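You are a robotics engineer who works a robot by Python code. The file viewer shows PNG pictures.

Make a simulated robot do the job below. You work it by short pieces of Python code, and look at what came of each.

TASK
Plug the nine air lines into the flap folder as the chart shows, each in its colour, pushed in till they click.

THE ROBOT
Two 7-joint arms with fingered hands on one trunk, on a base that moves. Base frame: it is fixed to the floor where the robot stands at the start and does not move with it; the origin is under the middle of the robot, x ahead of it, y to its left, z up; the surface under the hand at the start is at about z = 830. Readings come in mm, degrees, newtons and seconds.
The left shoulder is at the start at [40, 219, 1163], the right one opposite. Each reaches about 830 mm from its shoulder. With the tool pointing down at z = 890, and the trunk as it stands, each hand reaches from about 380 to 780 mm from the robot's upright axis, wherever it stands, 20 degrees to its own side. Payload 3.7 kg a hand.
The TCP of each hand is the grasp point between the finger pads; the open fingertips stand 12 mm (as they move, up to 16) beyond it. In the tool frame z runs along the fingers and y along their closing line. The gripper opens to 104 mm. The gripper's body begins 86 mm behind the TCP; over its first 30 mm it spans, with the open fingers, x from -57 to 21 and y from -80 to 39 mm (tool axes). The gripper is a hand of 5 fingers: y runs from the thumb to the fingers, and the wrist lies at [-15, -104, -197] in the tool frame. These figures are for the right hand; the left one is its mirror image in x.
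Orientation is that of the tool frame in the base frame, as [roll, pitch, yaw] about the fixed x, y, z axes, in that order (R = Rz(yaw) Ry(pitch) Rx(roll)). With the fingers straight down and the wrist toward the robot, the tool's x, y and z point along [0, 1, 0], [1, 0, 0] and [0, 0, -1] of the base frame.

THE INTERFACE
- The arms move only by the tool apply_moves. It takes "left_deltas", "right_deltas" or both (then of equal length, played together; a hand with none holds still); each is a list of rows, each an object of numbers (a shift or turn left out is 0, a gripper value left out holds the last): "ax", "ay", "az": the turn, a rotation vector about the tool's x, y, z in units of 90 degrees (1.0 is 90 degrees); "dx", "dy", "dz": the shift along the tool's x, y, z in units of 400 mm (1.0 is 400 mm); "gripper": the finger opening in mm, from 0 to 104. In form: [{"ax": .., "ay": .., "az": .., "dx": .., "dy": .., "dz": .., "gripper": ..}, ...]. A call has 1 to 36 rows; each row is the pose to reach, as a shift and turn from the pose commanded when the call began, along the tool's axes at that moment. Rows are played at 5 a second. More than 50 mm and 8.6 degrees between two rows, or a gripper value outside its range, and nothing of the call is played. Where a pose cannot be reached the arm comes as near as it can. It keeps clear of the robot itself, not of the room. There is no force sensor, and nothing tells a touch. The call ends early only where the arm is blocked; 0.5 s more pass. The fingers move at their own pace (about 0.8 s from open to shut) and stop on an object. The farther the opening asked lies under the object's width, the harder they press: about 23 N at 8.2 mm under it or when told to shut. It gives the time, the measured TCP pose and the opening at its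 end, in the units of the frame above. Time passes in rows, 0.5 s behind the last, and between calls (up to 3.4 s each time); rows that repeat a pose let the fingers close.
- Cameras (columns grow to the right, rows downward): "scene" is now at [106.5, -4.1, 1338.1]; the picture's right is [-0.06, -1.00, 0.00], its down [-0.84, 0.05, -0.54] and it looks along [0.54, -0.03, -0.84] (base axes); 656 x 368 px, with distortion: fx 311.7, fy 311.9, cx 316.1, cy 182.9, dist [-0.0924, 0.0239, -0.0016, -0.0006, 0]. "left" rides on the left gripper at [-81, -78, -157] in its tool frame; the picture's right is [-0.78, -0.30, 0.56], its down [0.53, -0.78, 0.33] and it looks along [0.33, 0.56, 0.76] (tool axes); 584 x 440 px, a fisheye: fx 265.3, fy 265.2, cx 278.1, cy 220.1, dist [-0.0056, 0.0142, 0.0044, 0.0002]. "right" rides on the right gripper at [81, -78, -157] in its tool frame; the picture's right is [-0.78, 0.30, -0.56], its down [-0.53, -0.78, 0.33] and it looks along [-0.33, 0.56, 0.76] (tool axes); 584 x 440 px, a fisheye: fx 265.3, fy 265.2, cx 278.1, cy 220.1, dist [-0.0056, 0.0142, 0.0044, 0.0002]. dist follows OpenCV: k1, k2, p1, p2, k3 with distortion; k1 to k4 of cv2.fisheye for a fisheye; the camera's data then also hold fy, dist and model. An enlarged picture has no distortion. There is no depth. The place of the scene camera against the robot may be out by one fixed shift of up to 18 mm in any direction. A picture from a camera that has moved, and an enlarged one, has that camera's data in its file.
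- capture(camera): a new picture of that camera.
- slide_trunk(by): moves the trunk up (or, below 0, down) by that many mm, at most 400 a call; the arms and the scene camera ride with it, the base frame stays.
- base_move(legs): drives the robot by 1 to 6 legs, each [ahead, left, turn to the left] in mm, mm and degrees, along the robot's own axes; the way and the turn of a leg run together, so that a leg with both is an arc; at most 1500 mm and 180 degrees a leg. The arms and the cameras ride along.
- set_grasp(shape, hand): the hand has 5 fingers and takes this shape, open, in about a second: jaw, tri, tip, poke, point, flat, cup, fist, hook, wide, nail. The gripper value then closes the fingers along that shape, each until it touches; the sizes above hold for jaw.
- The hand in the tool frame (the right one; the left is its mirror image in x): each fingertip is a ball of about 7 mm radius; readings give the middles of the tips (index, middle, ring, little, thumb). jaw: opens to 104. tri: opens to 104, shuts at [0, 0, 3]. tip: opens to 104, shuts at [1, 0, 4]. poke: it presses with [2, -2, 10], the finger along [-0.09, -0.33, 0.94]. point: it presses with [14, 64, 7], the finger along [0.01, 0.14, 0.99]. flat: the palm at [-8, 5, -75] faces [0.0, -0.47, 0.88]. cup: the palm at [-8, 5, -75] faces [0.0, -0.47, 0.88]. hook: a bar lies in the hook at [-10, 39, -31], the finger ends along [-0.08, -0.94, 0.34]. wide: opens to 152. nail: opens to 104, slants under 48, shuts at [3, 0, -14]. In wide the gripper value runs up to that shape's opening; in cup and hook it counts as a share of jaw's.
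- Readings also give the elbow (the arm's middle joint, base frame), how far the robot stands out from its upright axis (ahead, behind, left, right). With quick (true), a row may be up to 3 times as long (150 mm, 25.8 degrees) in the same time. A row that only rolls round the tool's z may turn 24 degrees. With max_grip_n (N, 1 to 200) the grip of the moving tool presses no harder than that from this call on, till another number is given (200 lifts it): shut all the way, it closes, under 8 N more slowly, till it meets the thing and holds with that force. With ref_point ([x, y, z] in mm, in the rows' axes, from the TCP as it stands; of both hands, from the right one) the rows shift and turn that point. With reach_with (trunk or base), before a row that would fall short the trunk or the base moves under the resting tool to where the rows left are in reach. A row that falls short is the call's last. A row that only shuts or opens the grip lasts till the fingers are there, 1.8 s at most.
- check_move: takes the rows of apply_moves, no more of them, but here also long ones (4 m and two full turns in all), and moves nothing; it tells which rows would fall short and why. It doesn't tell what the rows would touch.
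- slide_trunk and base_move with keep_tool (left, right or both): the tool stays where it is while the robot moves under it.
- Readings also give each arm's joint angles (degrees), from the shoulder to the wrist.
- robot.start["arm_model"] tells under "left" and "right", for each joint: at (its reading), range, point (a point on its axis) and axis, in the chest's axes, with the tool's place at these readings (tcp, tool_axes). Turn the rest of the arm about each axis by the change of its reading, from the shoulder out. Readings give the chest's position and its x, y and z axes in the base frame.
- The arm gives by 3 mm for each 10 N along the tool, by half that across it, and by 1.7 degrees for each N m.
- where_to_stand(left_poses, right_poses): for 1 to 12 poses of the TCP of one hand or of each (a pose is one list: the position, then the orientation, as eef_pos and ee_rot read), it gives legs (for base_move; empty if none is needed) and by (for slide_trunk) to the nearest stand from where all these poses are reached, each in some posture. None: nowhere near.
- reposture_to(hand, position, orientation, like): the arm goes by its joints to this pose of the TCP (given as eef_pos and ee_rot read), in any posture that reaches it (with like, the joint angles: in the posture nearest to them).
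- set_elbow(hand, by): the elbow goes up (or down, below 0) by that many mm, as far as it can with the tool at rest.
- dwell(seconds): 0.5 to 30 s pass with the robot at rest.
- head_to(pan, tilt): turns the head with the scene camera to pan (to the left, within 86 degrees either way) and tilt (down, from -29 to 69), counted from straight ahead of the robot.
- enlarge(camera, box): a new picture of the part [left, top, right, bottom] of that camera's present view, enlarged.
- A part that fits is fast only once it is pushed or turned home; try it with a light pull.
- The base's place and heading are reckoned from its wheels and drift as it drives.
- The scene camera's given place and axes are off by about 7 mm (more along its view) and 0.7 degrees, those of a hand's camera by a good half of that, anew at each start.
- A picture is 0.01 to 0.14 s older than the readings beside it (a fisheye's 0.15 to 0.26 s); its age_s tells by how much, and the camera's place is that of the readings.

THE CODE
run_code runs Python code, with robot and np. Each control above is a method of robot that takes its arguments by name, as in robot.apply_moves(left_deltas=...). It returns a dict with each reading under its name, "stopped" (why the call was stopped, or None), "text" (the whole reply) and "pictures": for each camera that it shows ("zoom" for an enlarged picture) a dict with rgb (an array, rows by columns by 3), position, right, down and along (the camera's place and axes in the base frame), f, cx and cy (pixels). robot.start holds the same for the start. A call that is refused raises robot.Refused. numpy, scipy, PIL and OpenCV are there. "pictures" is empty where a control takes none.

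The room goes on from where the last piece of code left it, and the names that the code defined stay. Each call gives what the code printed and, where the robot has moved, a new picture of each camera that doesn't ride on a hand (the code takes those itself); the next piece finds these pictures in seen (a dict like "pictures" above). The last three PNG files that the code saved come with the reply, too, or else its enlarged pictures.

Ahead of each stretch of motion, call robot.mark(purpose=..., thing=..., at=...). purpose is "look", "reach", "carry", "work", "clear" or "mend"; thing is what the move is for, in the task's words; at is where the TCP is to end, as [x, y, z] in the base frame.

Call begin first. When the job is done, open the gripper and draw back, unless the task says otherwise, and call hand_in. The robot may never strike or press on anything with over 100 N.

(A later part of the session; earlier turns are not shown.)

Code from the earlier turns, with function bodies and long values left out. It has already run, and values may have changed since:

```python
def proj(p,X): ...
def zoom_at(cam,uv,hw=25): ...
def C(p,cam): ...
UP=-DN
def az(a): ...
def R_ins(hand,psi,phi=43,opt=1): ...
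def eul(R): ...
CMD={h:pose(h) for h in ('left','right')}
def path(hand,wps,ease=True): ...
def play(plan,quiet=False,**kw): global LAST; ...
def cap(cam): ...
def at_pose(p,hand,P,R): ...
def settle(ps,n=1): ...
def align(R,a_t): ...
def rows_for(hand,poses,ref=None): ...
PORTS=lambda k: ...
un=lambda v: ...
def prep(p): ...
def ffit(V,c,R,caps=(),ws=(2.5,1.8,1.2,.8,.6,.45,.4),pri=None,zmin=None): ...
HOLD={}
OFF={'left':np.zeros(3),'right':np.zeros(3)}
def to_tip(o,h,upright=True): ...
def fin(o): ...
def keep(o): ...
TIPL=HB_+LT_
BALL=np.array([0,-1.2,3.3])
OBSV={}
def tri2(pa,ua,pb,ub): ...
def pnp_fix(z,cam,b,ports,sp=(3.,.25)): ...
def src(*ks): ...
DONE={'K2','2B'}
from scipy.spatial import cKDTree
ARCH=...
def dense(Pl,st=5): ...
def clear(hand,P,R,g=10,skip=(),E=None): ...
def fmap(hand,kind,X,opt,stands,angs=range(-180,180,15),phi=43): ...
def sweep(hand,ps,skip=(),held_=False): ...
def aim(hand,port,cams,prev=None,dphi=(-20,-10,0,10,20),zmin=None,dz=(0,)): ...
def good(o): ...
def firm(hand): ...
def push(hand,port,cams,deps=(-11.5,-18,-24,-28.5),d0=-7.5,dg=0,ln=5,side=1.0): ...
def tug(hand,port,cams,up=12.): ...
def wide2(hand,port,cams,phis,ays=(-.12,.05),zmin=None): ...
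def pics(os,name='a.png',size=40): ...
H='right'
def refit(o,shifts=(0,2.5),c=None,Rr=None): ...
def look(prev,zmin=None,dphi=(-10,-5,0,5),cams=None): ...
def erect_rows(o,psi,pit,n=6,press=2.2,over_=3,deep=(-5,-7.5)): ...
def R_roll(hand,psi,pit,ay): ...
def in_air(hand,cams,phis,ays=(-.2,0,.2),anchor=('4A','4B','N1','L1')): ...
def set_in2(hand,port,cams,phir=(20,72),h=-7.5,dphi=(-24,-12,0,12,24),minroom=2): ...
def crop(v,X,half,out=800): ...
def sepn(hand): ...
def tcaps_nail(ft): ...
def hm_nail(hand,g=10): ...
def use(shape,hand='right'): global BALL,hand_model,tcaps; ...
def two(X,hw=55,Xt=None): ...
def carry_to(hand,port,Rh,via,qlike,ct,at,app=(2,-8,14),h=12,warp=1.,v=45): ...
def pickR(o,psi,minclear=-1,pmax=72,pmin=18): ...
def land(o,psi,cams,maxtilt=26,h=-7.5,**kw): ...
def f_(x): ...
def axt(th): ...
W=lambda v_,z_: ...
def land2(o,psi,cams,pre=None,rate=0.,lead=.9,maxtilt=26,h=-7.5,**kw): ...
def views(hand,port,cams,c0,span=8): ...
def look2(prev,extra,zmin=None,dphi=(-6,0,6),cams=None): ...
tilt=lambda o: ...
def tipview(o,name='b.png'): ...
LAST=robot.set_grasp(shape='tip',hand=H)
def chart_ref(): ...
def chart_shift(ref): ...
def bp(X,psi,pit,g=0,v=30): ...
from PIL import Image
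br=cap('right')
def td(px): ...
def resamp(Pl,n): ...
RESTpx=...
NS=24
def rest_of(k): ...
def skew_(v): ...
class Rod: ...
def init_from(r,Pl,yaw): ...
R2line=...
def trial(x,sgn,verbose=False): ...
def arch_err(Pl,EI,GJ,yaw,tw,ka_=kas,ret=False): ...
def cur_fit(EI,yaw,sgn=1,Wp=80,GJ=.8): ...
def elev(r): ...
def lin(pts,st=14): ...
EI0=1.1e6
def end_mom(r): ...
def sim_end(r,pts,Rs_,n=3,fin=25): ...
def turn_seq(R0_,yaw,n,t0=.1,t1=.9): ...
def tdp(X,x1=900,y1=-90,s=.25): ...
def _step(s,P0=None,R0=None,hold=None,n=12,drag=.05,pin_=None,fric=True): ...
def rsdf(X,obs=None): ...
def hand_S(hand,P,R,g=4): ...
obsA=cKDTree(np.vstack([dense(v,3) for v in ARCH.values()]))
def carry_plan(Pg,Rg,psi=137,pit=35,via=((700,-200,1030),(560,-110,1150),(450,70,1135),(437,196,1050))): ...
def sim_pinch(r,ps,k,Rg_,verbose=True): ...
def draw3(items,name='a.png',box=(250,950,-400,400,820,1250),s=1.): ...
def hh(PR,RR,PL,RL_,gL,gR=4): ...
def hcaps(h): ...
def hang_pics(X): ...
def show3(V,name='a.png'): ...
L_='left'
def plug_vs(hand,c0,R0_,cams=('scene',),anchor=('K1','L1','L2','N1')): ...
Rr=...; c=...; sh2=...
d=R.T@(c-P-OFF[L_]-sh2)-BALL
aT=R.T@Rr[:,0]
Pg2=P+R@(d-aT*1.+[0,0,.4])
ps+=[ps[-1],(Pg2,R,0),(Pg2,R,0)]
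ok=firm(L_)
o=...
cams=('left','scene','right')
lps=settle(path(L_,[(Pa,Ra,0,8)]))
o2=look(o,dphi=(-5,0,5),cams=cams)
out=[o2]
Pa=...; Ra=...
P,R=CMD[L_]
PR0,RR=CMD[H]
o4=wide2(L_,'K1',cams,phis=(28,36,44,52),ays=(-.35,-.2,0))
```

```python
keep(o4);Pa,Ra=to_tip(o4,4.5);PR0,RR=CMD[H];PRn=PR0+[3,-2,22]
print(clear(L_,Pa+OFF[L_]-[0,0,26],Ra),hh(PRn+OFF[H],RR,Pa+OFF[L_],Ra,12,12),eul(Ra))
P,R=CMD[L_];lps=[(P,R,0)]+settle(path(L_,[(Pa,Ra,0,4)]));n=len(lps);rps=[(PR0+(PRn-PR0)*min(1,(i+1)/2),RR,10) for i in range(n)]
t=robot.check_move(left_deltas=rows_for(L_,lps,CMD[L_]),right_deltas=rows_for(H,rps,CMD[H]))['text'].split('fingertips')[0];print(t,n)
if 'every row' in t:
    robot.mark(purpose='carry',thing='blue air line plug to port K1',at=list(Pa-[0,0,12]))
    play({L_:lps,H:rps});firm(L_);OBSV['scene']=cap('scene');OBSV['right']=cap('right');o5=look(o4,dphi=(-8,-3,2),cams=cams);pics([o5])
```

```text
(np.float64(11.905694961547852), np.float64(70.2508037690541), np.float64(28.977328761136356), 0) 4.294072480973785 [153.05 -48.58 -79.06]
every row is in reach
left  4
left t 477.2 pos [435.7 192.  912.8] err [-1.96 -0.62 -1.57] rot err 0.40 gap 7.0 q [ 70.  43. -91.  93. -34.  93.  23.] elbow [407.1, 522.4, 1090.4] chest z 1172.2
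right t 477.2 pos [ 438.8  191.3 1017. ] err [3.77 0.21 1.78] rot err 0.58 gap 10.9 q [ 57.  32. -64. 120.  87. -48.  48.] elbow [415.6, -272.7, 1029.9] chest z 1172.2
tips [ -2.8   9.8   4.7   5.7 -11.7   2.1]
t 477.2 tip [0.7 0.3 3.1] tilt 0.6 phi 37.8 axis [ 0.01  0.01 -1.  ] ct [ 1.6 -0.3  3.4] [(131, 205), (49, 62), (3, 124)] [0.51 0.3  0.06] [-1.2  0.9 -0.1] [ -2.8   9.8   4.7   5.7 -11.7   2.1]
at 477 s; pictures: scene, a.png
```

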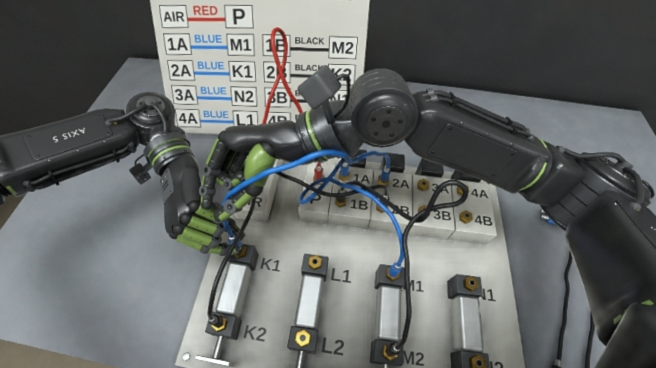

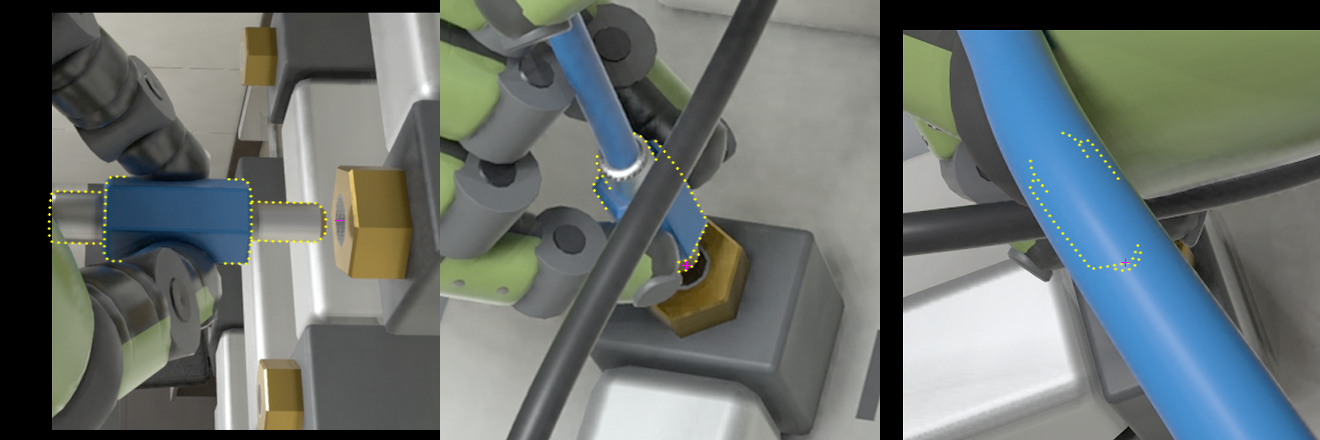

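```python
def tie_scene(o,anchor,k=1):
    b=cap('scene');zs=prep(pnp_fix(zoom_at('scene',proj(C(b,'scene'),o['X']+[0,0,12]),36),'scene',b,anchor));V=[o['V'][0],zs]
    c,Rr,s_,cost=max([ffit(V,o['c']+d,o['Rr'],o['caps'],ws=(1.2,.8,.5,.4,.4),zmin=o['zmin']) for d in([0,0,0],[1,0,0],[-1,0,0],[0,1,0],[0,-1,0])],key=lambda x:x[2]);o=dict(o);o.update(V=V,c=c,Rr=Rr,cost=cost,q=[o['q'][0],.5]);fin(o);print('tip',o['tip'].round(2),'tilt %.1f'%tilt(o),cost);return o
o6=tie_scene(o5,('L1','L2','N1','4B'))
def portover(v,X,size=16,out=600):
    im,f_=crop(v,X+[0,0,3],size,out)[:2] if False else (None,None)
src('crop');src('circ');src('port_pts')
pics([o6],size=24)
```

```text
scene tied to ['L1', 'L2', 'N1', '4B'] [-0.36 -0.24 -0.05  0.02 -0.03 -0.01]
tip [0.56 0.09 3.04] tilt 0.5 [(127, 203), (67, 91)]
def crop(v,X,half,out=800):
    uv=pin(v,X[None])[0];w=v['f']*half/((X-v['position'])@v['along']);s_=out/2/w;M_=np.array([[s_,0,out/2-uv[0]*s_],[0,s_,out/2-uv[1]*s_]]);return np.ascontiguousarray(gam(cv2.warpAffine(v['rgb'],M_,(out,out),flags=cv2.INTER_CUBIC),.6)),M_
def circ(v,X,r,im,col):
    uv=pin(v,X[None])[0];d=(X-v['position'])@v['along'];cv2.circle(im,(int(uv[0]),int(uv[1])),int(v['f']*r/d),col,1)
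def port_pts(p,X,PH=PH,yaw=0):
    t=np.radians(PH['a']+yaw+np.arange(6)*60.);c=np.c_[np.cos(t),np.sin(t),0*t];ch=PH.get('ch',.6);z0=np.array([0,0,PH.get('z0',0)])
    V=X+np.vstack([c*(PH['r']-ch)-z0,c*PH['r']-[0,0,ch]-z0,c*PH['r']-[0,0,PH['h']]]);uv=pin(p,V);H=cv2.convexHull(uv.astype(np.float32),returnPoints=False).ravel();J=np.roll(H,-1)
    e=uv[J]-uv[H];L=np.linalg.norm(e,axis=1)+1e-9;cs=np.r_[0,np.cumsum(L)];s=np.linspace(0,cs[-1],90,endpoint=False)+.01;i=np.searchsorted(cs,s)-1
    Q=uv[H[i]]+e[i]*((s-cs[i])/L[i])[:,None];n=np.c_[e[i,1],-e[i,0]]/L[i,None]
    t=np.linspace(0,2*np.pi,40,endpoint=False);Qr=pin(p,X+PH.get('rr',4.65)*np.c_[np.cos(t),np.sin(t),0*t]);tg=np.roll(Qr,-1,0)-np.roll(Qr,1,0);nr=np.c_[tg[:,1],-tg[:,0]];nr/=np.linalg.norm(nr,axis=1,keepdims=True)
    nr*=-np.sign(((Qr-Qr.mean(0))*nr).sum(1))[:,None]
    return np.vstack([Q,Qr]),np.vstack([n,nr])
at 477 s; pictures: a.png
```

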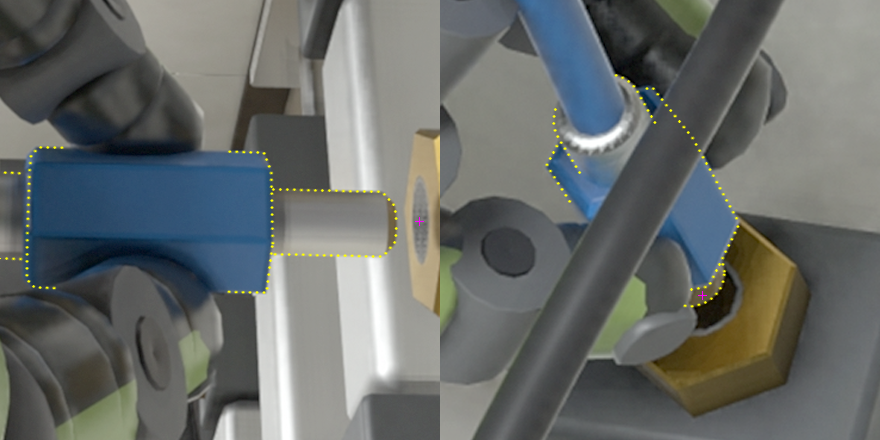

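```python
keep(o6);cams=('left','scene');Pa,Ra=to_tip(o6,2.5,upright=False);Pb=to_tip(o6,-7.5,upright=False)[0]
play({L_:[(Pa,Ra,0)]+[(Pa+(Pb-Pa)*t,Ra,0) for t in(.3,.65,1)]});OBSV['scene']=cap('scene');o7=aim(L_,'K1',cams,prev=o6,zmin=PORTS('K1')[2],dz=(0,3.5,7));pics([o7])
```

```text
left t 478.4 pos [434.1 191.8 903.9] err [-3.   -0.73  0.07] rot err 0.31 gap 6.7 q [ 69.  43. -91.  92. -35.  93.  22.] elbow [407.4, 520.6, 1085.5] chest z 1173.1
t 478.4 tip [-0.3 -0.1 -4.6] tilt 1.4 phi 37.1 ct [2.6 0.4 3.1] ay -0.31 [(105, 167), (36, 56)] q [0.4 0.3] sh [-1.4  0.7  1.6] tips [ -2.8   9.8   4.7   5.8 -10.3   0.5] (3.7+0.3 s)
at 479 s; pictures: scene, a.png
```

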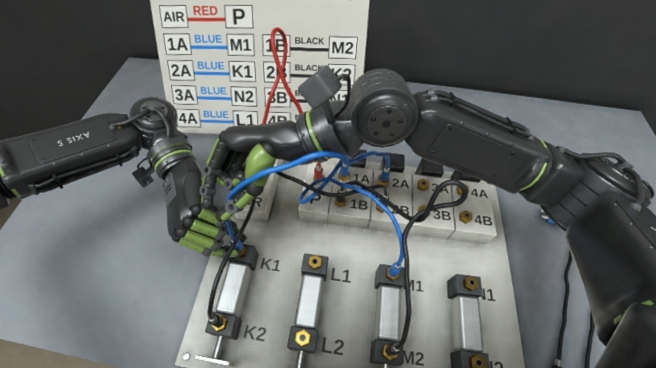

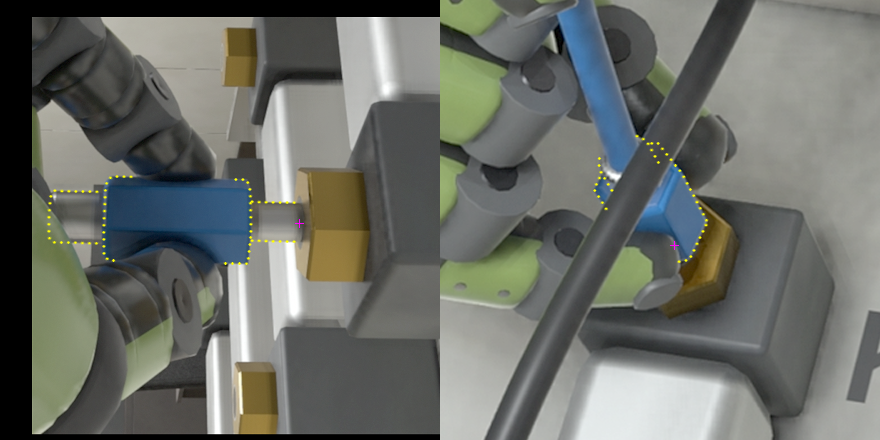

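```python
o8=push(L_,'K1',cams,deps=(-11.5,-17,-22),ln=2,side=.5);pics([o8]);tipview(o8)
```

```text
left t 480.7 pos [434.7 192.6 894.1] err [-2.91  0.16  4.74] rot err 0.57 gap 5.4 q [ 67.  41. -92.  89. -34.  94.  22.] elbow [409.5, 510.1, 1073.6] chest z 1172.7
depth -9.7 axis [ 0.04  0.04 -1.  ] [(87, 152), (34, 54)] q [0.34 0.3 ] tips [-1.8 11.1  5.   9.  -7.7  0.4] along [5.4, 1.6] phi 36
at 481 s; pictures: scene, a.png, b.png
```

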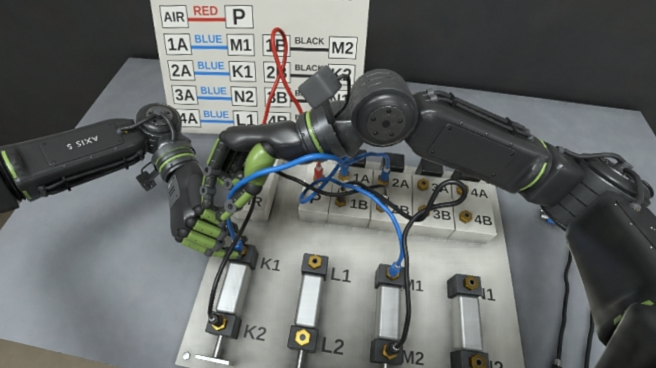

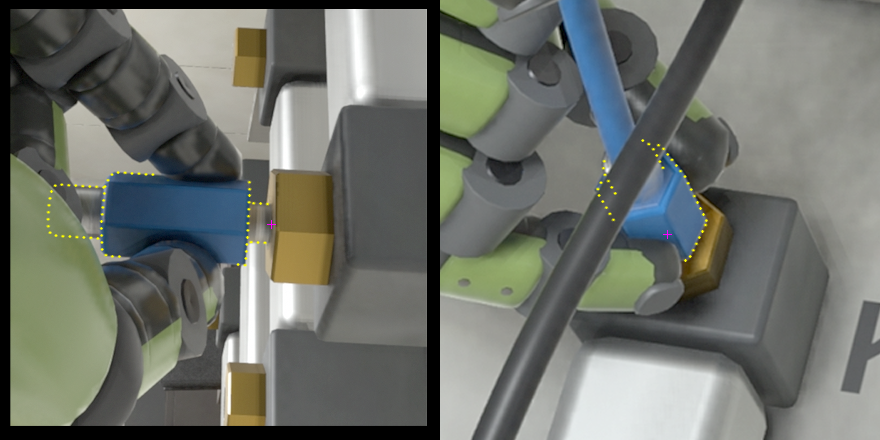

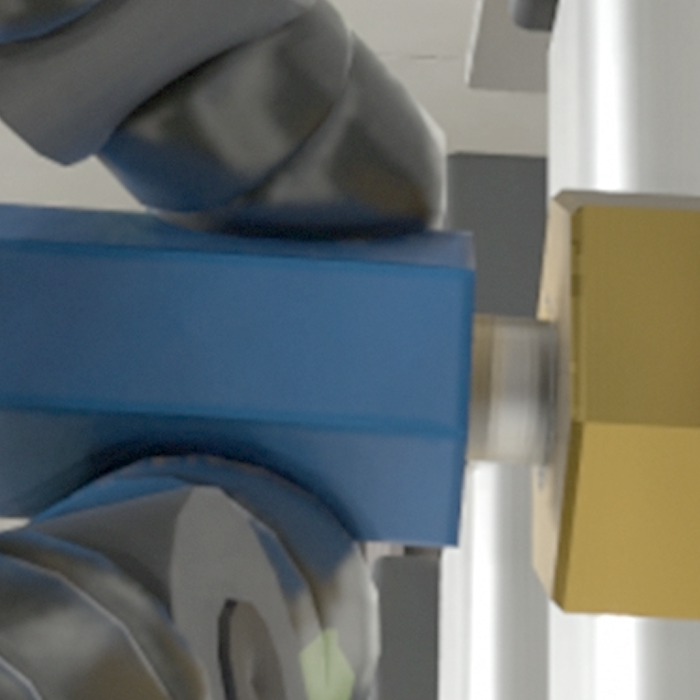

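```python
o9=push(L_,'K1',cams,deps=(-25,-27.5),d0=-22,ln=1.5,side=.3);pics([o9]);tipview(o9)
```

```text
left t 481.6 pos [435.7 192.7 889.3] err [-2.16  0.3   5.45] rot err 0.51 gap 5.2 q [ 67.  41. -92.  87. -34.  95.  22.] elbow [409.3, 506.2, 1075.4] chest z 1172.7
depth -13.9 axis [ 0.02  0.04 -1.  ] [(93, 140), (22, 44)] q [0.37 0.3 ] tips [-1.8 11.1  5.  10.9 -7.3 -0.5] along [6.0, 0.2] phi 37
at 482 s; pictures: scene, a.png, b.png
```

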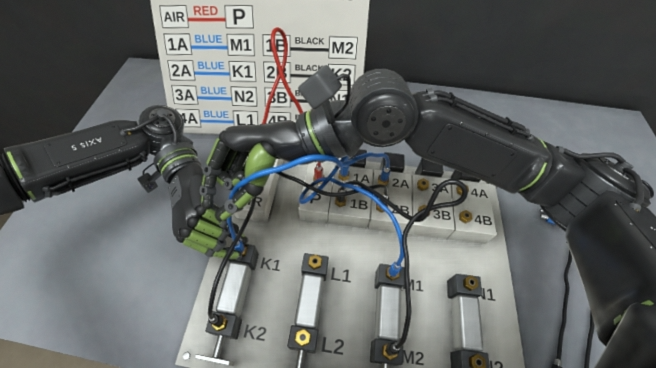

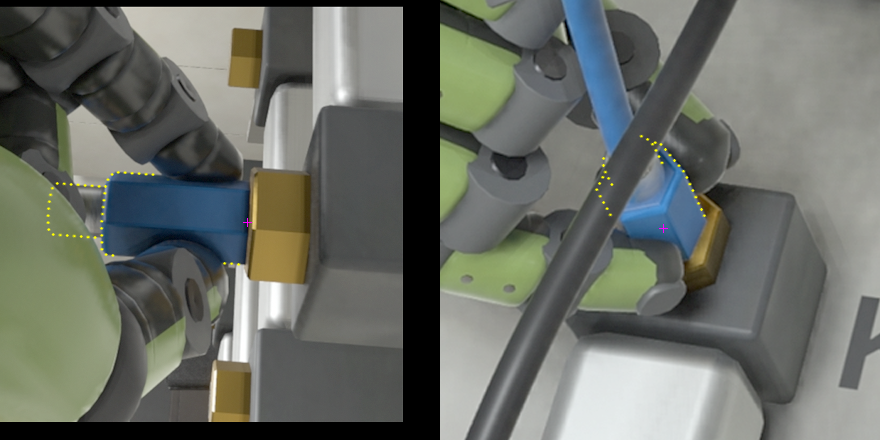

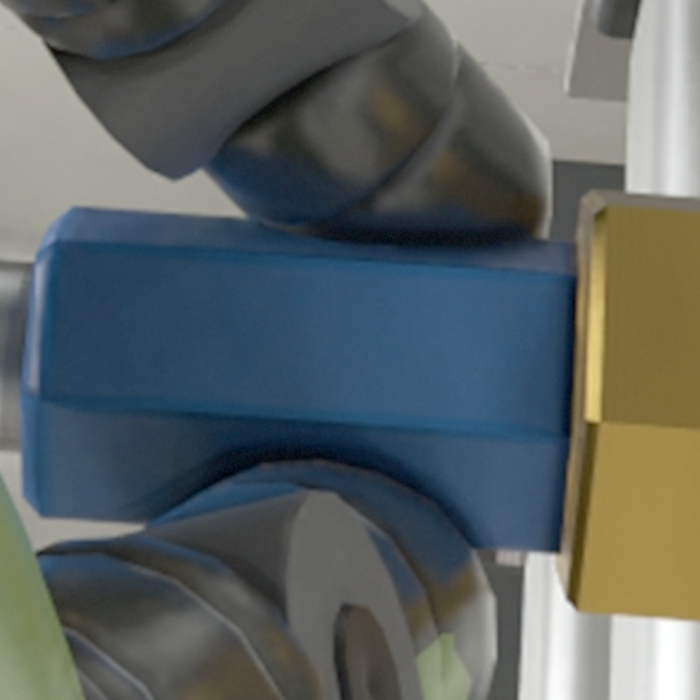

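```python
robot.mark(purpose='work',thing='blue air line plug in port K1, light pull',at=list(CMD[L_][0]+[0,0,15]))
o10=tug(L_,'K1',cams,up=15);tipview(o10)
```

```text
left t 482.7 pos [434.8 192.7 895.3] err [-3.06  0.3  -3.55] rot err 0.42 gap 4.7 q [ 67.  41. -92.  89. -34.  94.  23.] elbow [408.8, 509.0, 1075.0] chest z 1172.0
depth -13.4 axis [-0.01  0.02 -1.  ] [(85, 140), (28, 55)] q [0.33 0.3 ] tips [ -2.   10.3   3.8   7.6 -10.1   0.5] along [2.4, 0.3] phi 38
at 483 s; pictures: scene, b.png
```

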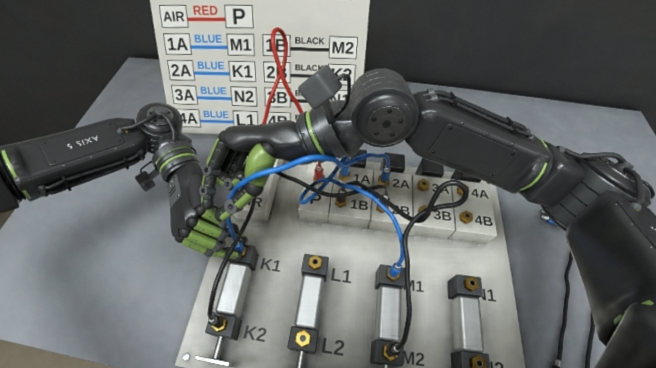

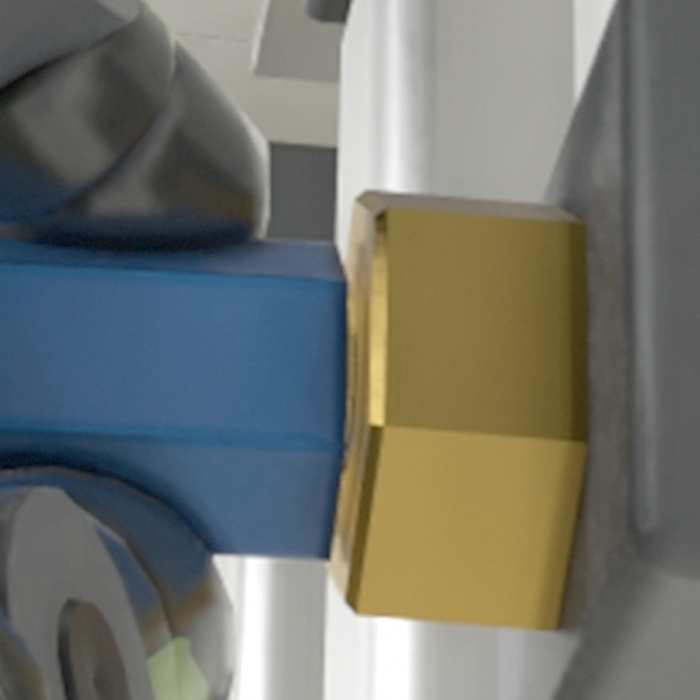

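```python
DONE.add('K1')
def lay(Pl,rev=False,EI=EI0,mu=.4):
    Pl=np.array(Pl,float)[:,:2]
    if rev: Pl=Pl[::-1]
    P_,L_=resamp(Pl,NS);d=np.diff(P_,axis=0);th=np.unwrap(np.arctan2(d[:,1],d[:,0]));r=Rod(np.r_[0,np.diff(th),0],L_,EI,.8,80,mu)
    r.P0=np.r_[P_[0],830.1];x=az(np.degrees(th[0]));r.R0=np.array([x,np.cross(UP,x),UP]).T;r.step(n=8);return r
LINES={k:td(RESTpx[k]) for k in('blackR1','blueR3','blackR2')};LINES['blueR2']=R2line[::5,:2]
def first_end(r,port,yaw,via,st=14,top=None):
    c_=r.P0-r.R0[:,0]*22.5;X=PORTS(port);pts=lin([c_,c_+[0,0,42]]+list(via)+[X+[0,0,62],X+[0,0,38]],st)
    Rp=r.R0@np.diag([-1.,-1,1]);Rs_=turn_seq(Rp,yaw,len(pts),.1,.85)
    for p,R in zip(pts,Rs_): r.step(p-R[:,0]*22.5,R@np.diag([-1.,-1,1]),n=3)
    r.step(n=12);M=r.moment()[1];Ms=np.array([r.Rs[i]@(r.kj[i]*r.w[i]) for i in range(4)]);Xs=r.X[:4]
    A=np.vstack([skew_(Xs[i]-Xs[0]) for i in(1,2,3)]);F=np.linalg.lstsq(A,np.concatenate([Ms[0]-Ms[i] for i in(1,2,3)]),rcond=None)[0];pull=np.cross(M+np.cross([0,0,22.5],F),UP)
    for z_ in(30,22,12): r.step(X+[0,0,z_+22.5],r.R0,n=6)
    r.step(n=25);return pull
azd=lambda v:np.degrees(np.arctan2(v[1],v[0]))
wrap=lambda a:(a+180)%360-180
def try_first(k,rev,port,psi,via,mu=.4,EI=EI0,turn=0):
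    r=lay(LINES[k],rev,EI,mu);r.obs=obsA;al=azd(-r.R0[:,0]);yaw=(psi-al-180+90)%360-90+turn;pull=first_end(r,port,yaw,via)
    print('%-7s %d %-3s psi %4d yaw %4d mu %.1f | hinge %3d side %3d | far plug'%(k,rev,port,psi,yaw,mu,pull@az(psi)/1000,pull@az(psi+90)/1000),r.X[25].round().astype(int),elev(r),'apex',r.X[12].round().astype(int));return r
for k in LINES:
    for rev in(0,1): r=lay(LINES[k],rev);print(k,rev,(r.P0-r.R0[:,0]*22.5).round(),round(azd(-r.R0[:,0])))
for rev in(0,1):
    for mu in(.2,.7):
        for psi in(20,80): try_first('blackR2',rev,'N1',psi,[(300,-220,950)],mu)
        for psi in(20,80): try_first('blackR2',rev,'3B',psi,[(380,-230,960)],mu)
```

```text
blackR1 0 [ 593. -398.  830.] 83
blackR1 1 [ 547. -394.  830.] 85
blueR3 0 [ 486. -397.  830.] 82
blueR3 1 [ 482. -392.  830.] 52
blackR2 0 [ 224. -278.  830.] 148
blackR2 1 [ 200. -314.  830.] 149
blueR2 0 [ 643. -374.  830.] -117
blueR2 1 [ 612. -339.  830.] -117
blackR2 0 N1  psi   20 yaw   52 mu 0.2 | hinge  29 side  -9 | far plug [ 325 -265  828] az -145 pitch 3 apex [ 538 -128  875]
blackR2 0 N1  psi   80 yaw  112 mu 0.2 | hinge  37 side  -3 | far plug [ 357 -249  829] az -107 pitch 4 apex [430  -3 849]
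blackR2 0 3B  psi   20 yaw   52 mu 0.2 | hinge  15 side -33 | far plug [ 369 -268  827] az -165 pitch 0 apex [ 622 -221  850]
blackR2 0 3B  psi   80 yaw  112 mu 0.2 | hinge   8 side -23 | far plug [ 426 -242  832] az -134 pitch 12 apex [623 -77 836]
blackR2 0 N1  psi   20 yaw   52 mu 0.7 | hinge  28 side -12 | far plug [ 325 -270  830] az -148 pitch 12 apex [ 546 -150  891]
blackR2 0 N1  psi   80 yaw  112 mu 0.7 | hinge  34 side  -4 | far plug [ 345 -242  829] az -113 pitch 5 apex [399   6 850]
blackR2 0 3B  psi   20 yaw   52 mu 0.7 | hinge  -5 side -35 | far plug [ 295 -306  827] az -156 pitch -0 apex [ 538 -259  842]
blackR2 0 3B  psi   80 yaw  112 mu 0.7 | hinge -18 side -23 | far plug [ 340 -272  828] az -154 pitch 4 apex [ 581 -194  837]
blackR2 1 N1  psi   20 yaw   51 mu 0.2 | hinge  29 side  -3 | far plug [ 282 -185  834] az -163 pitch 0 apex [ 529 -131  861]
blackR2 1 N1  psi   80 yaw  111 mu 0.2 | hinge  31 side   0 | far plug [ 247 -208  830] az -124 pitch 4 apex [400   0 844]
blackR2 1 3B  psi   20 yaw   51 mu 0.2 | hinge  15 side -23 | far plug [ 308 -191  834] az -175 pitch -2 apex [ 547 -238  829]
blackR2 1 3B  psi   80 yaw  111 mu 0.2 | hinge  29 side   0 | far plug [ 387 -173  834] az -118 pitch -3 apex [521  44 851]
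blackR2 1 N1  psi   20 yaw   51 mu 0.7 | hinge  27 side  -4 | far plug [ 289 -215  829] az -153 pitch 8 apex [ 521 -128  878]
blackR2 1 N1  psi   80 yaw  111 mu 0.7 | hinge  27 side   0 | far plug [ 266 -214  835] az -125 pitch 22 apex [401  -3 879]
blackR2 1 3B  psi   20 yaw   51 mu 0.7 | hinge   4 side -35 | far plug [ 275 -241  827] az -167 pitch -1 apex [ 505 -272  839]
blackR2 1 3B  psi   80 yaw  111 mu 0.7 | hinge   6 side -24 | far plug [ 266 -236  828] az -164 pitch 0 apex [ 513 -223  857]
at 483 s; pictures: none, as the robot has not moved
```

```python
S_=[(30,0,0),(-20,-60,0),(-70,-60,0),(-20,40,-15)]
fmap('right','pick',(224,-278,830),1,S_,angs=range(135,181,15))
fmap('right','pick',(320,-290,830),1,S_,angs=range(165,256,15))
fmap('right','ins',PORTS('3B')+[0,0,6],1,S_,angs=range(-15,106,15))
fmap('right','ins',PORTS('N1')+[0,0,6],1,S_,angs=range(0,136,15))
fmap('right','ins',PORTS('N2')+[0,0,6],1,S_,angs=range(0,136,15))
print(LAST.keys())
```

```text
right pick [ 224 -278  830] A
                  135  150  165  180
(30, 0, 0)         19   17   16   16
(-20, -60, 0)      12   14   12   12
(-70, -60, 0)      15   16   12   14
(-20, 40, -15)     16   15   16   10
hard               11   11   11   11
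plugs              99   99   99   99
arch               99   99   99   99
arch len            0    0    0    0
right pick [ 320 -290  830] A
                  165  180  195  210  225  240  255
(30, 0, 0)         18   16   12    8    6    6    4
(-20, -60, 0)      15   16   11   10    8    6    6
(-70, -60, 0)      16   15   10    6    4    2    2
(-20, 40, -15)     11    7    2    0    0    0    2
hard               11   11    7    3    3   -1   -1
plugs              99   99   99   99   99   99   79
arch               99   99   99   99   99   99   74
arch len            0    0    0    0    0    0    0
right ins [ 485. -118.  891.] A
                  -15    0   15   30   45   60   75   90  105
(30, 0, 0)          6    7   11   11   11   14   13    8    3
(-20, -60, 0)       7    8   11   12   14   14   17    6    0
(-70, -60, 0)       7   10   16   14   15   21   13    0    0
(-20, 40, -15)      9   13   14   14   17   17    3    0    0
hard               23   23   23   23   23   24   24   24   24
plugs              31   41   48   54   61   67   72   69   63
arch               24   34   39   47   56   67   75   73   67
arch len            0    0    0    0    0    0    0    0    0
right ins [ 359. -161.  891.] A
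                    0   15   30   45   60   75   90  105  120  135
(30, 0, 0)          0    0   17   15   13   11   10    5    4    4
(-20, -60, 0)       0    0   10   11   11   12   13    7    4    4
(-70, -60, 0)       7    9   11   11   14   14   11    5    1    0
(-20, 40, -15)      9   11   11   11   14   11    6    3    0    0
hard               23   23   24   25   25   25   25   24   24   24
plugs              84   94   99   99   99   99   99   99   99   96
arch               83   88   95   99   99   99   99   99   99   83
arch len            0    0    0    0    0    0    0    0    0    0
right ins [ 251. -137.  891.] A
                    0   15   30   45   60   75   90  105  120  135
(30, 0, 0)          0    0    0    0    0   10   10   10    7    5
(-20, -60, 0)       0    0    0    0   10   10   11   11    8    5
(-70, -60, 0)       0    0    0   10   10   11   12   10    5    4
(-20, 40, -15)      0    0   14   11   11   10   10    5    4    6
hard               24   24   24   24   25   24   24   24   24   25
plugs              84   94   99   99   99   99   99   99   99   96
arch               88   96   99   99   99   99   99   99   59   16
arch len            0    0    0    0    0    0    0    0    0    0
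dict_keys(['stopped', 'text', 'time', 'left_eef_pos', 'left_ee_rot', 'left_finger_gap', 'left_shape', 'left_fingertips', 'left_joint angles', 'left_elbow', 'right_eef_pos', 'right_ee_rot', 'right_finger_gap', 'right_shape', 'right_fingertips', 'right_joint angles', 'right_elbow', "left joints allow a turn about the tool's z of", 'trunk travel left (down, up)', 'robot x, y, heading', 'stands out', 'chest position', 'chest axes', 'head pan, tilt', 'pictures'])
at 483 s; pictures: none, as the robot has not moved
```

```python
def second_end(r,port,psi,via,turn=0,verbose=True):
    r=r.copy();c_=r.X[25];X=PORTS(port);al=azd(r.Rs[-1][:,0]);yaw=(psi-al-180+90)%360-90+turn
    pts=lin([c_,c_+[0,0,42]]+list(via)+[X+[0,0,62],X+[0,0,38]],12);r=sim_end(r,pts,turn_seq(r.Rs[-1],yaw,len(pts),.1,.85));Mt,pull,tw,F=end_mom(r)
    Rh=r.Rs[-1].copy()
    for z_ in(25,12): r.step(hold=(X+[0,0,z_+22.5],Rh),n=15)
    if verbose: print('    -> %-3s psi %4d yaw %4d | hinge %3d side %3d | apex'%(port,psi,yaw,pull@az(psi)/1000,pull@az(psi+90)/1000),r.X[12].round().astype(int))
    return r
items=[]
for psi in(10,40,70):
    r=try_first('blackR2',0,'3B',psi,[(330,-260,930),(430,-180,970)],.5);it=[(r.X.copy(),(0,0,0),2)]
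    for p2,col in((40,(255,0,0)),(75,(0,160,0)),(105,(0,0,255))): it.append((second_end(r,'N1',p2,[(350,-230,960)]).X,col,2))
    items.append(draw3(it,None,box=(150,750,-450,150,820,1180)))
Image.fromarray(np.hstack(items)).save('a.png')
```

```text
blackR2 0 3B  psi   10 yaw   42 mu 0.5 | hinge   2 side -36 | far plug [ 301 -309  827] az -157 pitch 0 apex [ 547 -263  846]
    -> N1  psi   40 yaw   16 | hinge  10 side -26 | apex [ 488 -290  909]
    -> N1  psi   75 yaw   51 | hinge  -7 side -26 | apex [ 476 -288  901]
    -> N1  psi  105 yaw   81 | hinge -19 side -18 | apex [ 467 -286  893]
blackR2 0 3B  psi   40 yaw   72 mu 0.5 | hinge  -1 side -29 | far plug [ 330 -297  827] az -156 pitch 0 apex [ 572 -201  834]
    -> N1  psi   40 yaw   16 | hinge   8 side -26 | apex [ 482 -293  917]
    -> N1  psi   75 yaw   51 | hinge  -9 side -25 | apex [ 470 -293  909]
    -> N1  psi  105 yaw   81 | hinge -21 side -15 | apex [ 462 -293  901]
blackR2 0 3B  psi   70 yaw  102 mu 0.5 | hinge -15 side -28 | far plug [ 339 -284  827] az -155 pitch 1 apex [ 581 -197  834]
    -> N1  psi   40 yaw   15 | hinge   6 side -24 | apex [ 472 -299  925]
    -> N1  psi   75 yaw   50 | hinge -10 side -22 | apex [ 462 -300  916]
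    -> N1  psi  105 yaw   80 | hinge -20 side -13 | apex [ 457 -300  908]
at 483 s; pictures: a.png
```

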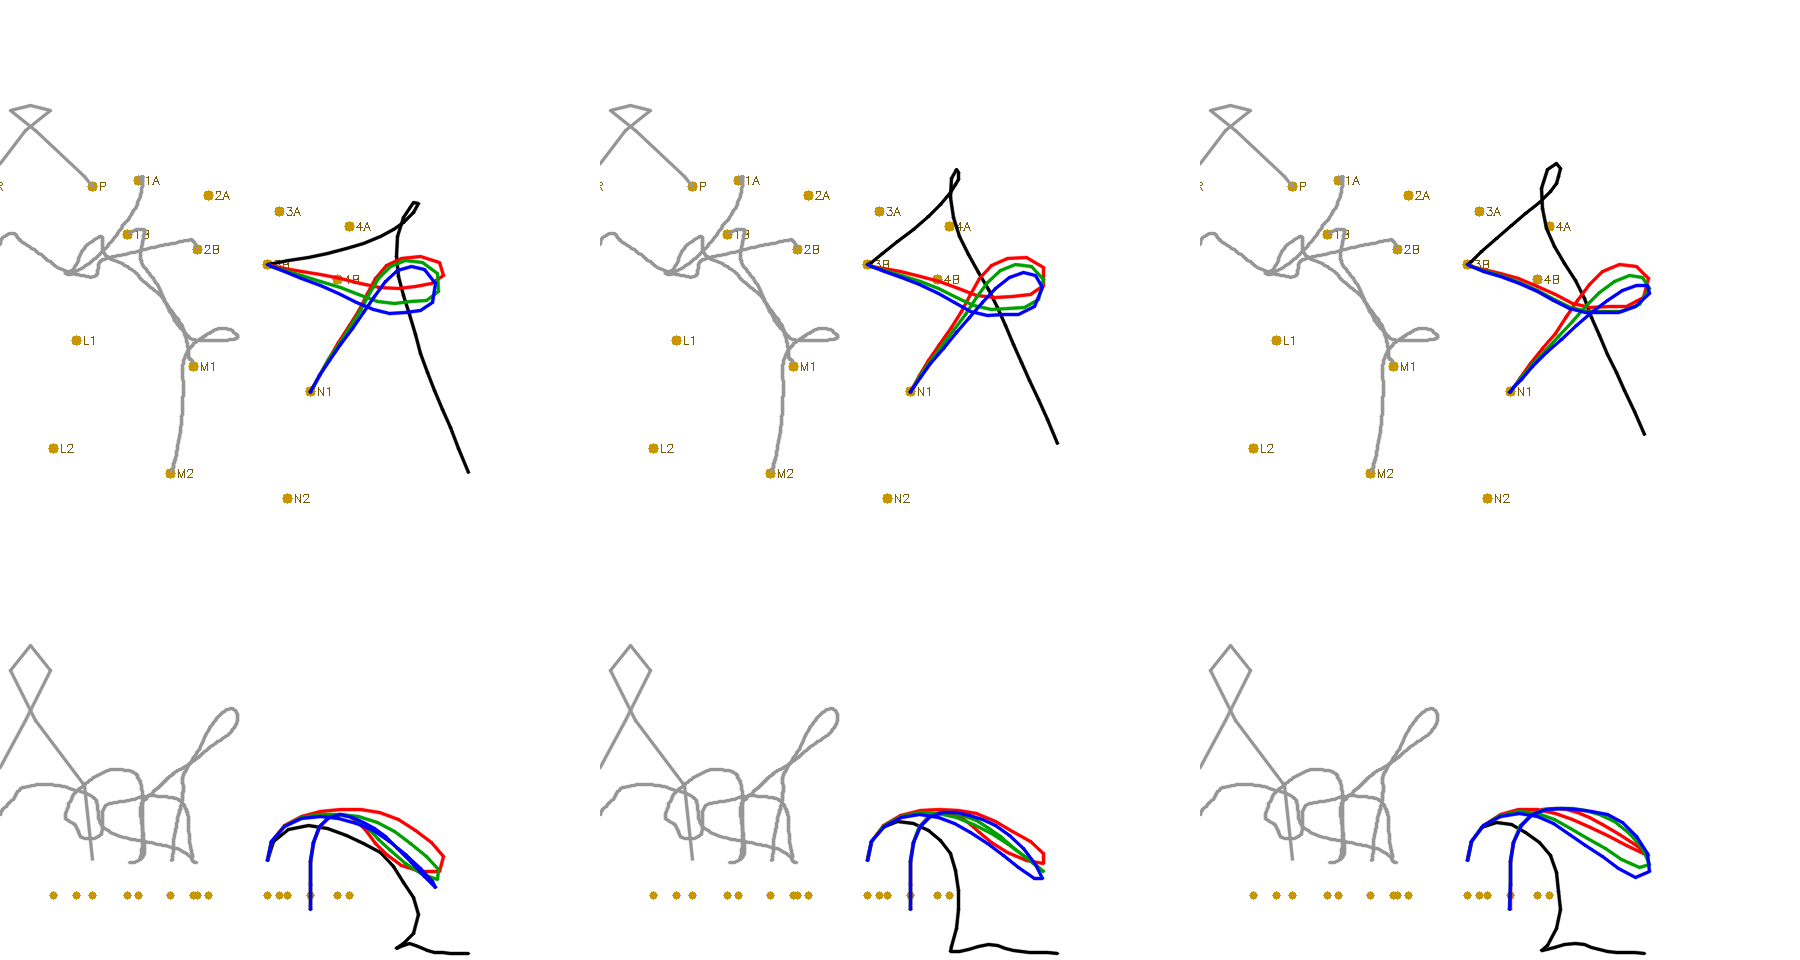

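```python
b=cap('scene');apx=tri2(C(b,'scene'),np.array([278.3,31.]),C(br,'right'),np.array([336.,29.]));crs=tri2(C(b,'scene'),np.array([281.,75.]),C(br,'right'),np.array([280.,31.5]))
Pp,Pa_=PORTS('P'),PORTS('AIR')
RED=np.array([Pp+[0,0,36],Pp+[6,8,90],crs+[-6,0,0],(crs+apx)/2+[0,14,8],apx,(crs+apx)/2+[8,-14,0],crs+[6,0,0],Pa_+[6,-8,90],Pa_+[0,0,36]]);ARCH['P']=RED;print(len(dense(RED,1)))
for EI in(1.1e6,1.6e6,2.2e6,3e6,5e6):
    out=[]
    for y in range(0,360,45):
        for tw in(-180,-90,0,90,180):
            r,Rh=arch_err(RED,EI,.8,y,tw,ret=True);r.step(hold=(RED[-1],Rh),n=30,fric=False);out.append((round(np.linalg.norm(r.X[10:15]-apx,axis=1).min()),y,tw,r.X[12].round().astype(int).tolist()))
    print(EI,sorted(out)[:4],'median z',np.median([o_[3][2] for o_ in out]))
```

```text
[ 649.7   107.71 1114.95] [1.8 1.8]
[ 607.74  107.45 1057.85] [12.2 12.2]
473
1100000.0 [(87, 45, 0, [723, 114, 1054]), (101, 0, 180, [742, 132, 1021]), (101, 315, 180, [743, 123, 1022]), (113, 90, 0, [742, 104, 1017])] median z 934.5
1600000.0 [(8, 270, -180, [652, 107, 1123]), (18, 225, -90, [619, 110, 1133]), (36, 90, 180, [603, 122, 1137]), (52, 270, -90, [712, 91, 1063])] median z 1013.5
2200000.0 [(8, 0, -180, [652, 103, 1122]), (10, 315, -90, [661, 99, 1110]), (18, 225, 90, [669, 126, 1098]), (23, 270, 0, [670, 107, 1098])] median z 1097.5
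3000000.0 [(8, 45, -180, [639, 104, 1128]), (10, 0, -90, [656, 101, 1112]), (15, 90, -180, [665, 103, 1112]), (20, 270, 0, [631, 110, 1122])] median z 1122.0
5000000.0 [(6, 45, -90, [653, 104, 1111]), (9, 315, 0, [641, 110, 1115]), (13, 90, -180, [630, 105, 1131]), (17, 0, -90, [626, 104, 1128])] median z 1130.5
at 483 s; pictures: none, as the robot has not moved
```

```python
for EI in(1.6e6,2.2e6,3e6,4.5e6):
    row=[]
    for Wp in(80,160,300,600):
        g=min((cur_fit(EI,y,sg,Wp,GJ)[0],sg,y,GJ) for sg,ys in((1,(40,70)),(-1,(230,260))) for y in ys for GJ in(.77,));row.append((Wp,round(g[0],1),g[1],g[2]))
    print(EI,row)
# the same on the pinched state: clamp direction unknown, so pin two nodes
def pinched_state(EI,Wp,sg,y,k):
    r=cur_fit(EI,y,sg,Wp)[1];r.mu=.3;X0=r.X[k].copy();X1=r.X[k+2].copy();A_=np.array([540,-210,985.]);B_=np.array([531,-238,957.]);B_=A_+un(B_-A_)*37
    for t in np.linspace(.1,1,12): e=np.array([30,-30,40])*np.sin(np.pi*t);r.step(pin_=[(k,X0+(A_-X0)*t+e),(k+2,X1+(B_-X1)*t+e)],n=6)
    r.step(pin_=[(k,A_),(k+2,B_)],n=30);return r
for EI,Wp in((1.6e6,80),(2.2e6,160),(3e6,300),(1.6e6,160)):
    for k in(10,11): r=pinched_state(EI,Wp,1,55,k);print(EI,Wp,k,r.X[25].round(),elev(r))
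```

```text
1600000.0 [(80, np.float64(9.9), -1, 230), (160, np.float64(9.3), -1, 230), (300, np.float64(9.3), -1, 230), (600, np.float64(9.4), -1, 230)]
2200000.0 [(80, np.float64(13.8), -1, 260), (160, np.float64(13.4), -1, 260), (300, np.float64(10.2), -1, 230), (600, np.float64(10.0), -1, 230)]
3000000.0 [(80, np.float64(72.6), -1, 260), (160, np.float64(27.7), -1, 260), (300, np.float64(20.7), -1, 260), (600, np.float64(17.0), -1, 260)]
4500000.0 [(80, np.float64(90.5), -1, 260), (160, np.float64(90.1), -1, 260), (300, np.float64(91.3), 1, 70), (600, np.float64(91.3), 1, 70)]
1600000.0 80 10 [ 729. -132.  833.] az 30 pitch 20
1600000.0 80 11 [ 726. -177.  832.] az 19 pitch 17
2200000.0 160 10 [ 730. -134.  834.] az 30 pitch 24
2200000.0 160 11 [ 728. -175.  832.] az 20 pitch 20
3000000.0 300 10 [ 724. -126.  832.] az 35 pitch 27
3000000.0 300 11 [ 729. -175.  831.] az 20 pitch 23
1600000.0 160 10 [ 741. -169.  825.] az 18 pitch 26
1600000.0 160 11 [ 725. -179.  831.] az 18 pitch 17
at 483 s; pictures: none, as the robot has not moved
```

```python
EI0,WP0=1.9e6,150
def lay(Pl,rev=False,EI=None,mu=.4):
    Pl=np.array(Pl,float)[:,:2]
    if rev: Pl=Pl[::-1]
    P_,L_=resamp(Pl,NS);d=np.diff(P_,axis=0);th=np.unwrap(np.arctan2(d[:,1],d[:,0]));r=Rod(np.r_[0,np.diff(th),0],L_,EI0,.77,WP0,mu)
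    r.P0=np.r_[P_[0],830.1];x=az(np.degrees(th[0]));r.R0=np.array([x,np.cross(UP,x),UP]).T;r.step(n=8);return r
obsA=cKDTree(np.vstack([dense(v,3) for v in ARCH.values()]));items=[]
for rev,pa,psi,pb,via in((0,'3B',10,'N1',[(330,-260,930),(430,-180,970)]),(0,'3B',60,'N1',[(330,-260,930),(430,-180,970)]),(1,'3B',10,'N1',[(330,-260,930),(430,-180,970)]),(0,'N1',30,'3B',[(290,-230,930)])):
    try_first('blackR2',rev,pa,psi,via,.2);r=try_first('blackR2',rev,pa,psi,via,.6);it=[(r.X.copy(),(0,0,0),2)]
    for p2,col in((20,(255,0,0)),(60,(0,160,0)),(100,(0,0,255))): it.append((second_end(r,pb,p2,[(350,-230,980)] if pb=='N1' else [(420,-200,1000)]).X,col,2))
    items.append(draw3(it,None,box=(150,750,-400,80,820,1180)))
Image.fromarray(np.hstack(items)).save('a.png')
```

```text
blackR2 0 3B  psi   10 yaw   42 mu 0.2 | hinge  20 side -39 | far plug [ 386 -246  827] az -176 pitch 7 apex [ 632 -250  901]
blackR2 0 3B  psi   10 yaw   42 mu 0.6 | hinge  11 side -49 | far plug [ 344 -282  827] az -166 pitch 3 apex [ 594 -264  872]
    -> N1  psi   20 yaw    5 | hinge  24 side -14 | apex [ 472 -248 1084]
    -> N1  psi   60 yaw   45 | hinge  10 side -28 | apex [ 475 -263 1062]
    -> N1  psi  100 yaw   85 | hinge -10 side -28 | apex [ 472 -274 1041]
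blackR2 0 3B  psi   60 yaw   92 mu 0.2 | hinge   5 side -43 | far plug [ 424 -228  834] az -158 pitch 17 apex [ 666 -175  901]
blackR2 0 3B  psi   60 yaw   92 mu 0.6 | hinge -14 side -38 | far plug [ 374 -256  832] az -159 pitch 19 apex [ 616 -224  890]
    -> N1  psi   20 yaw   -1 | hinge  26 side -11 | apex [ 458 -237 1090]
    -> N1  psi   60 yaw   38 | hinge  11 side -25 | apex [ 456 -257 1072]
    -> N1  psi  100 yaw   78 | hinge  -9 side -23 | apex [ 453 -272 1056]
blackR2 1 3B  psi   10 yaw   41 mu 0.2 | hinge  30 side  26 | far plug [ 419 -164  834] az -134 pitch 19 apex [595  16 892]
blackR2 1 3B  psi   10 yaw   41 mu 0.6 | hinge   9 side -50 | far plug [ 331 -226  828] az -178 pitch 5 apex [ 558 -281  882]
    -> N1  psi   20 yaw   17 | hinge  20 side   0 | apex [ 423 -144 1133]
    -> N1  psi   60 yaw   57 | hinge  10 side -15 | apex [ 437 -204 1123]
    -> N1  psi  100 yaw   97 | hinge  -5 side -16 | apex [ 445 -234 1110]
blackR2 0 N1  psi   30 yaw   62 mu 0.2 | hinge  40 side -24 | far plug [ 324 -244  830] az -150 pitch 14 apex [ 548 -141  908]
blackR2 0 N1  psi   30 yaw   62 mu 0.6 | hinge  37 side -25 | far plug [ 324 -258  830] az -147 pitch 14 apex [ 545 -146  906]
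    -> 3B  psi   20 yaw  -13 | hinge -12 side  11 | apex [ 406  -73 1126]
    -> 3B  psi   60 yaw   26 | hinge   1 side  19 | apex [ 393  -37 1107]
    -> 3B  psi  100 yaw   66 | hinge  14 side  14 | apex [ 383  -18 1090]
at 483 s; pictures: a.png
```

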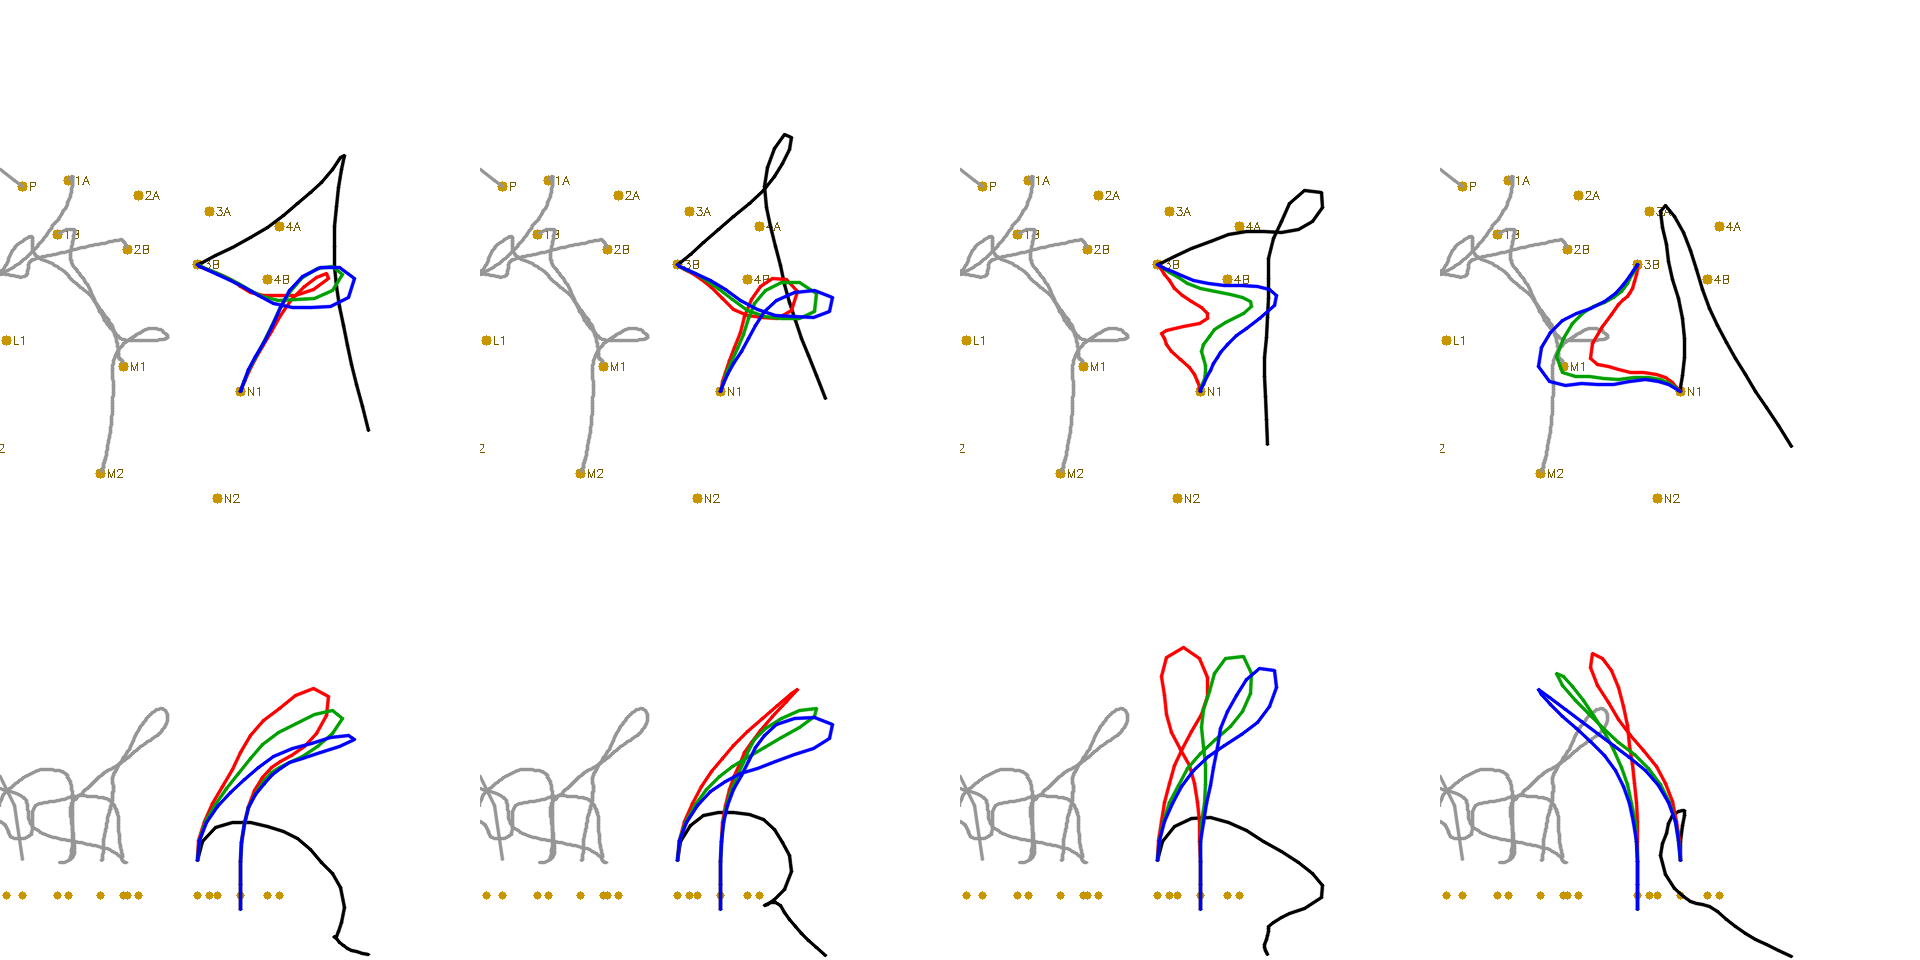

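```python
LINES['blueR1']=td(RESTpx['blueR1'])
for rev in(0,1): try_first('blueR1',rev,'2A',80,[(700,-220,960),(600,-120,1000)],.5)
items=[]
for rev,psi in((0,5),(0,60),(0,100),(1,30)):
    r=try_first('blackR2',rev,'N1',psi,[(290,-230,930)],.5);it=[(r.X.copy(),(0,0,0),2)]
    for p2,col in((20,(255,0,0)),(60,(0,160,0))): it.append((second_end(r,'3B',p2,[(420,-200,1000)]).X,col,2))
    items.append(draw3(it,None,box=(150,750,-400,80,820,1180)))
Image.fromarray(np.hstack(items)).save('a.png')
```

```text
blueR1  0 2A  psi   80 yaw  170 mu 0.5 | hinge  28 side -35 | far plug [ 637 -169  830] az -102 pitch 7 apex [700  70 897]
blueR1  1 2A  psi   80 yaw  181 mu 0.5 | hinge  35 side  21 | far plug [619 -82 833] az -57 pitch 19 apex [483 116 917]
blackR2 0 N1  psi    5 yaw   37 mu 0.5 | hinge  40 side -27 | far plug [ 302 -273  827] az -165 pitch 6 apex [ 544 -224  898]
    -> 3B  psi   20 yaw    4 | hinge -15 side   7 | apex [ 406  -65 1121]
    -> 3B  psi   60 yaw   44 | hinge   0 side  17 | apex [ 394  -30 1101]
blackR2 0 N1  psi   60 yaw   92 mu 0.5 | hinge  36 side -27 | far plug [ 338 -239  830] az -133 pitch 14 apex [515 -64 903]
    -> 3B  psi   20 yaw  -26 | hinge -15 side   9 | apex [ 411  -93 1135]
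    -> 3B  psi   60 yaw   13 | hinge   1 side  18 | apex [ 394  -47 1115]
blackR2 0 N1  psi  100 yaw  132 mu 0.5 | hinge  39 side -18 | far plug [ 333 -212  835] az -108 pitch 21 apex [413  20 909]
    -> 3B  psi   20 yaw  -51 | hinge  -9 side  17 | apex [ 415 -109 1139]
    -> 3B  psi   60 yaw  -11 | hinge   4 side  23 | apex [ 399  -65 1125]
blackR2 1 N1  psi   30 yaw   61 mu 0.5 | hinge  40 side  17 | far plug [ 287 -217  830] az -137 pitch 12 apex [450 -21 868]
    -> 3B  psi   20 yaw  -23 | hinge  -8 side  26 | apex [ 396  -67 1123]
    -> 3B  psi   60 yaw   16 | hinge   5 side  27 | apex [ 365    0 1061]
at 483 s; pictures: a.png
```

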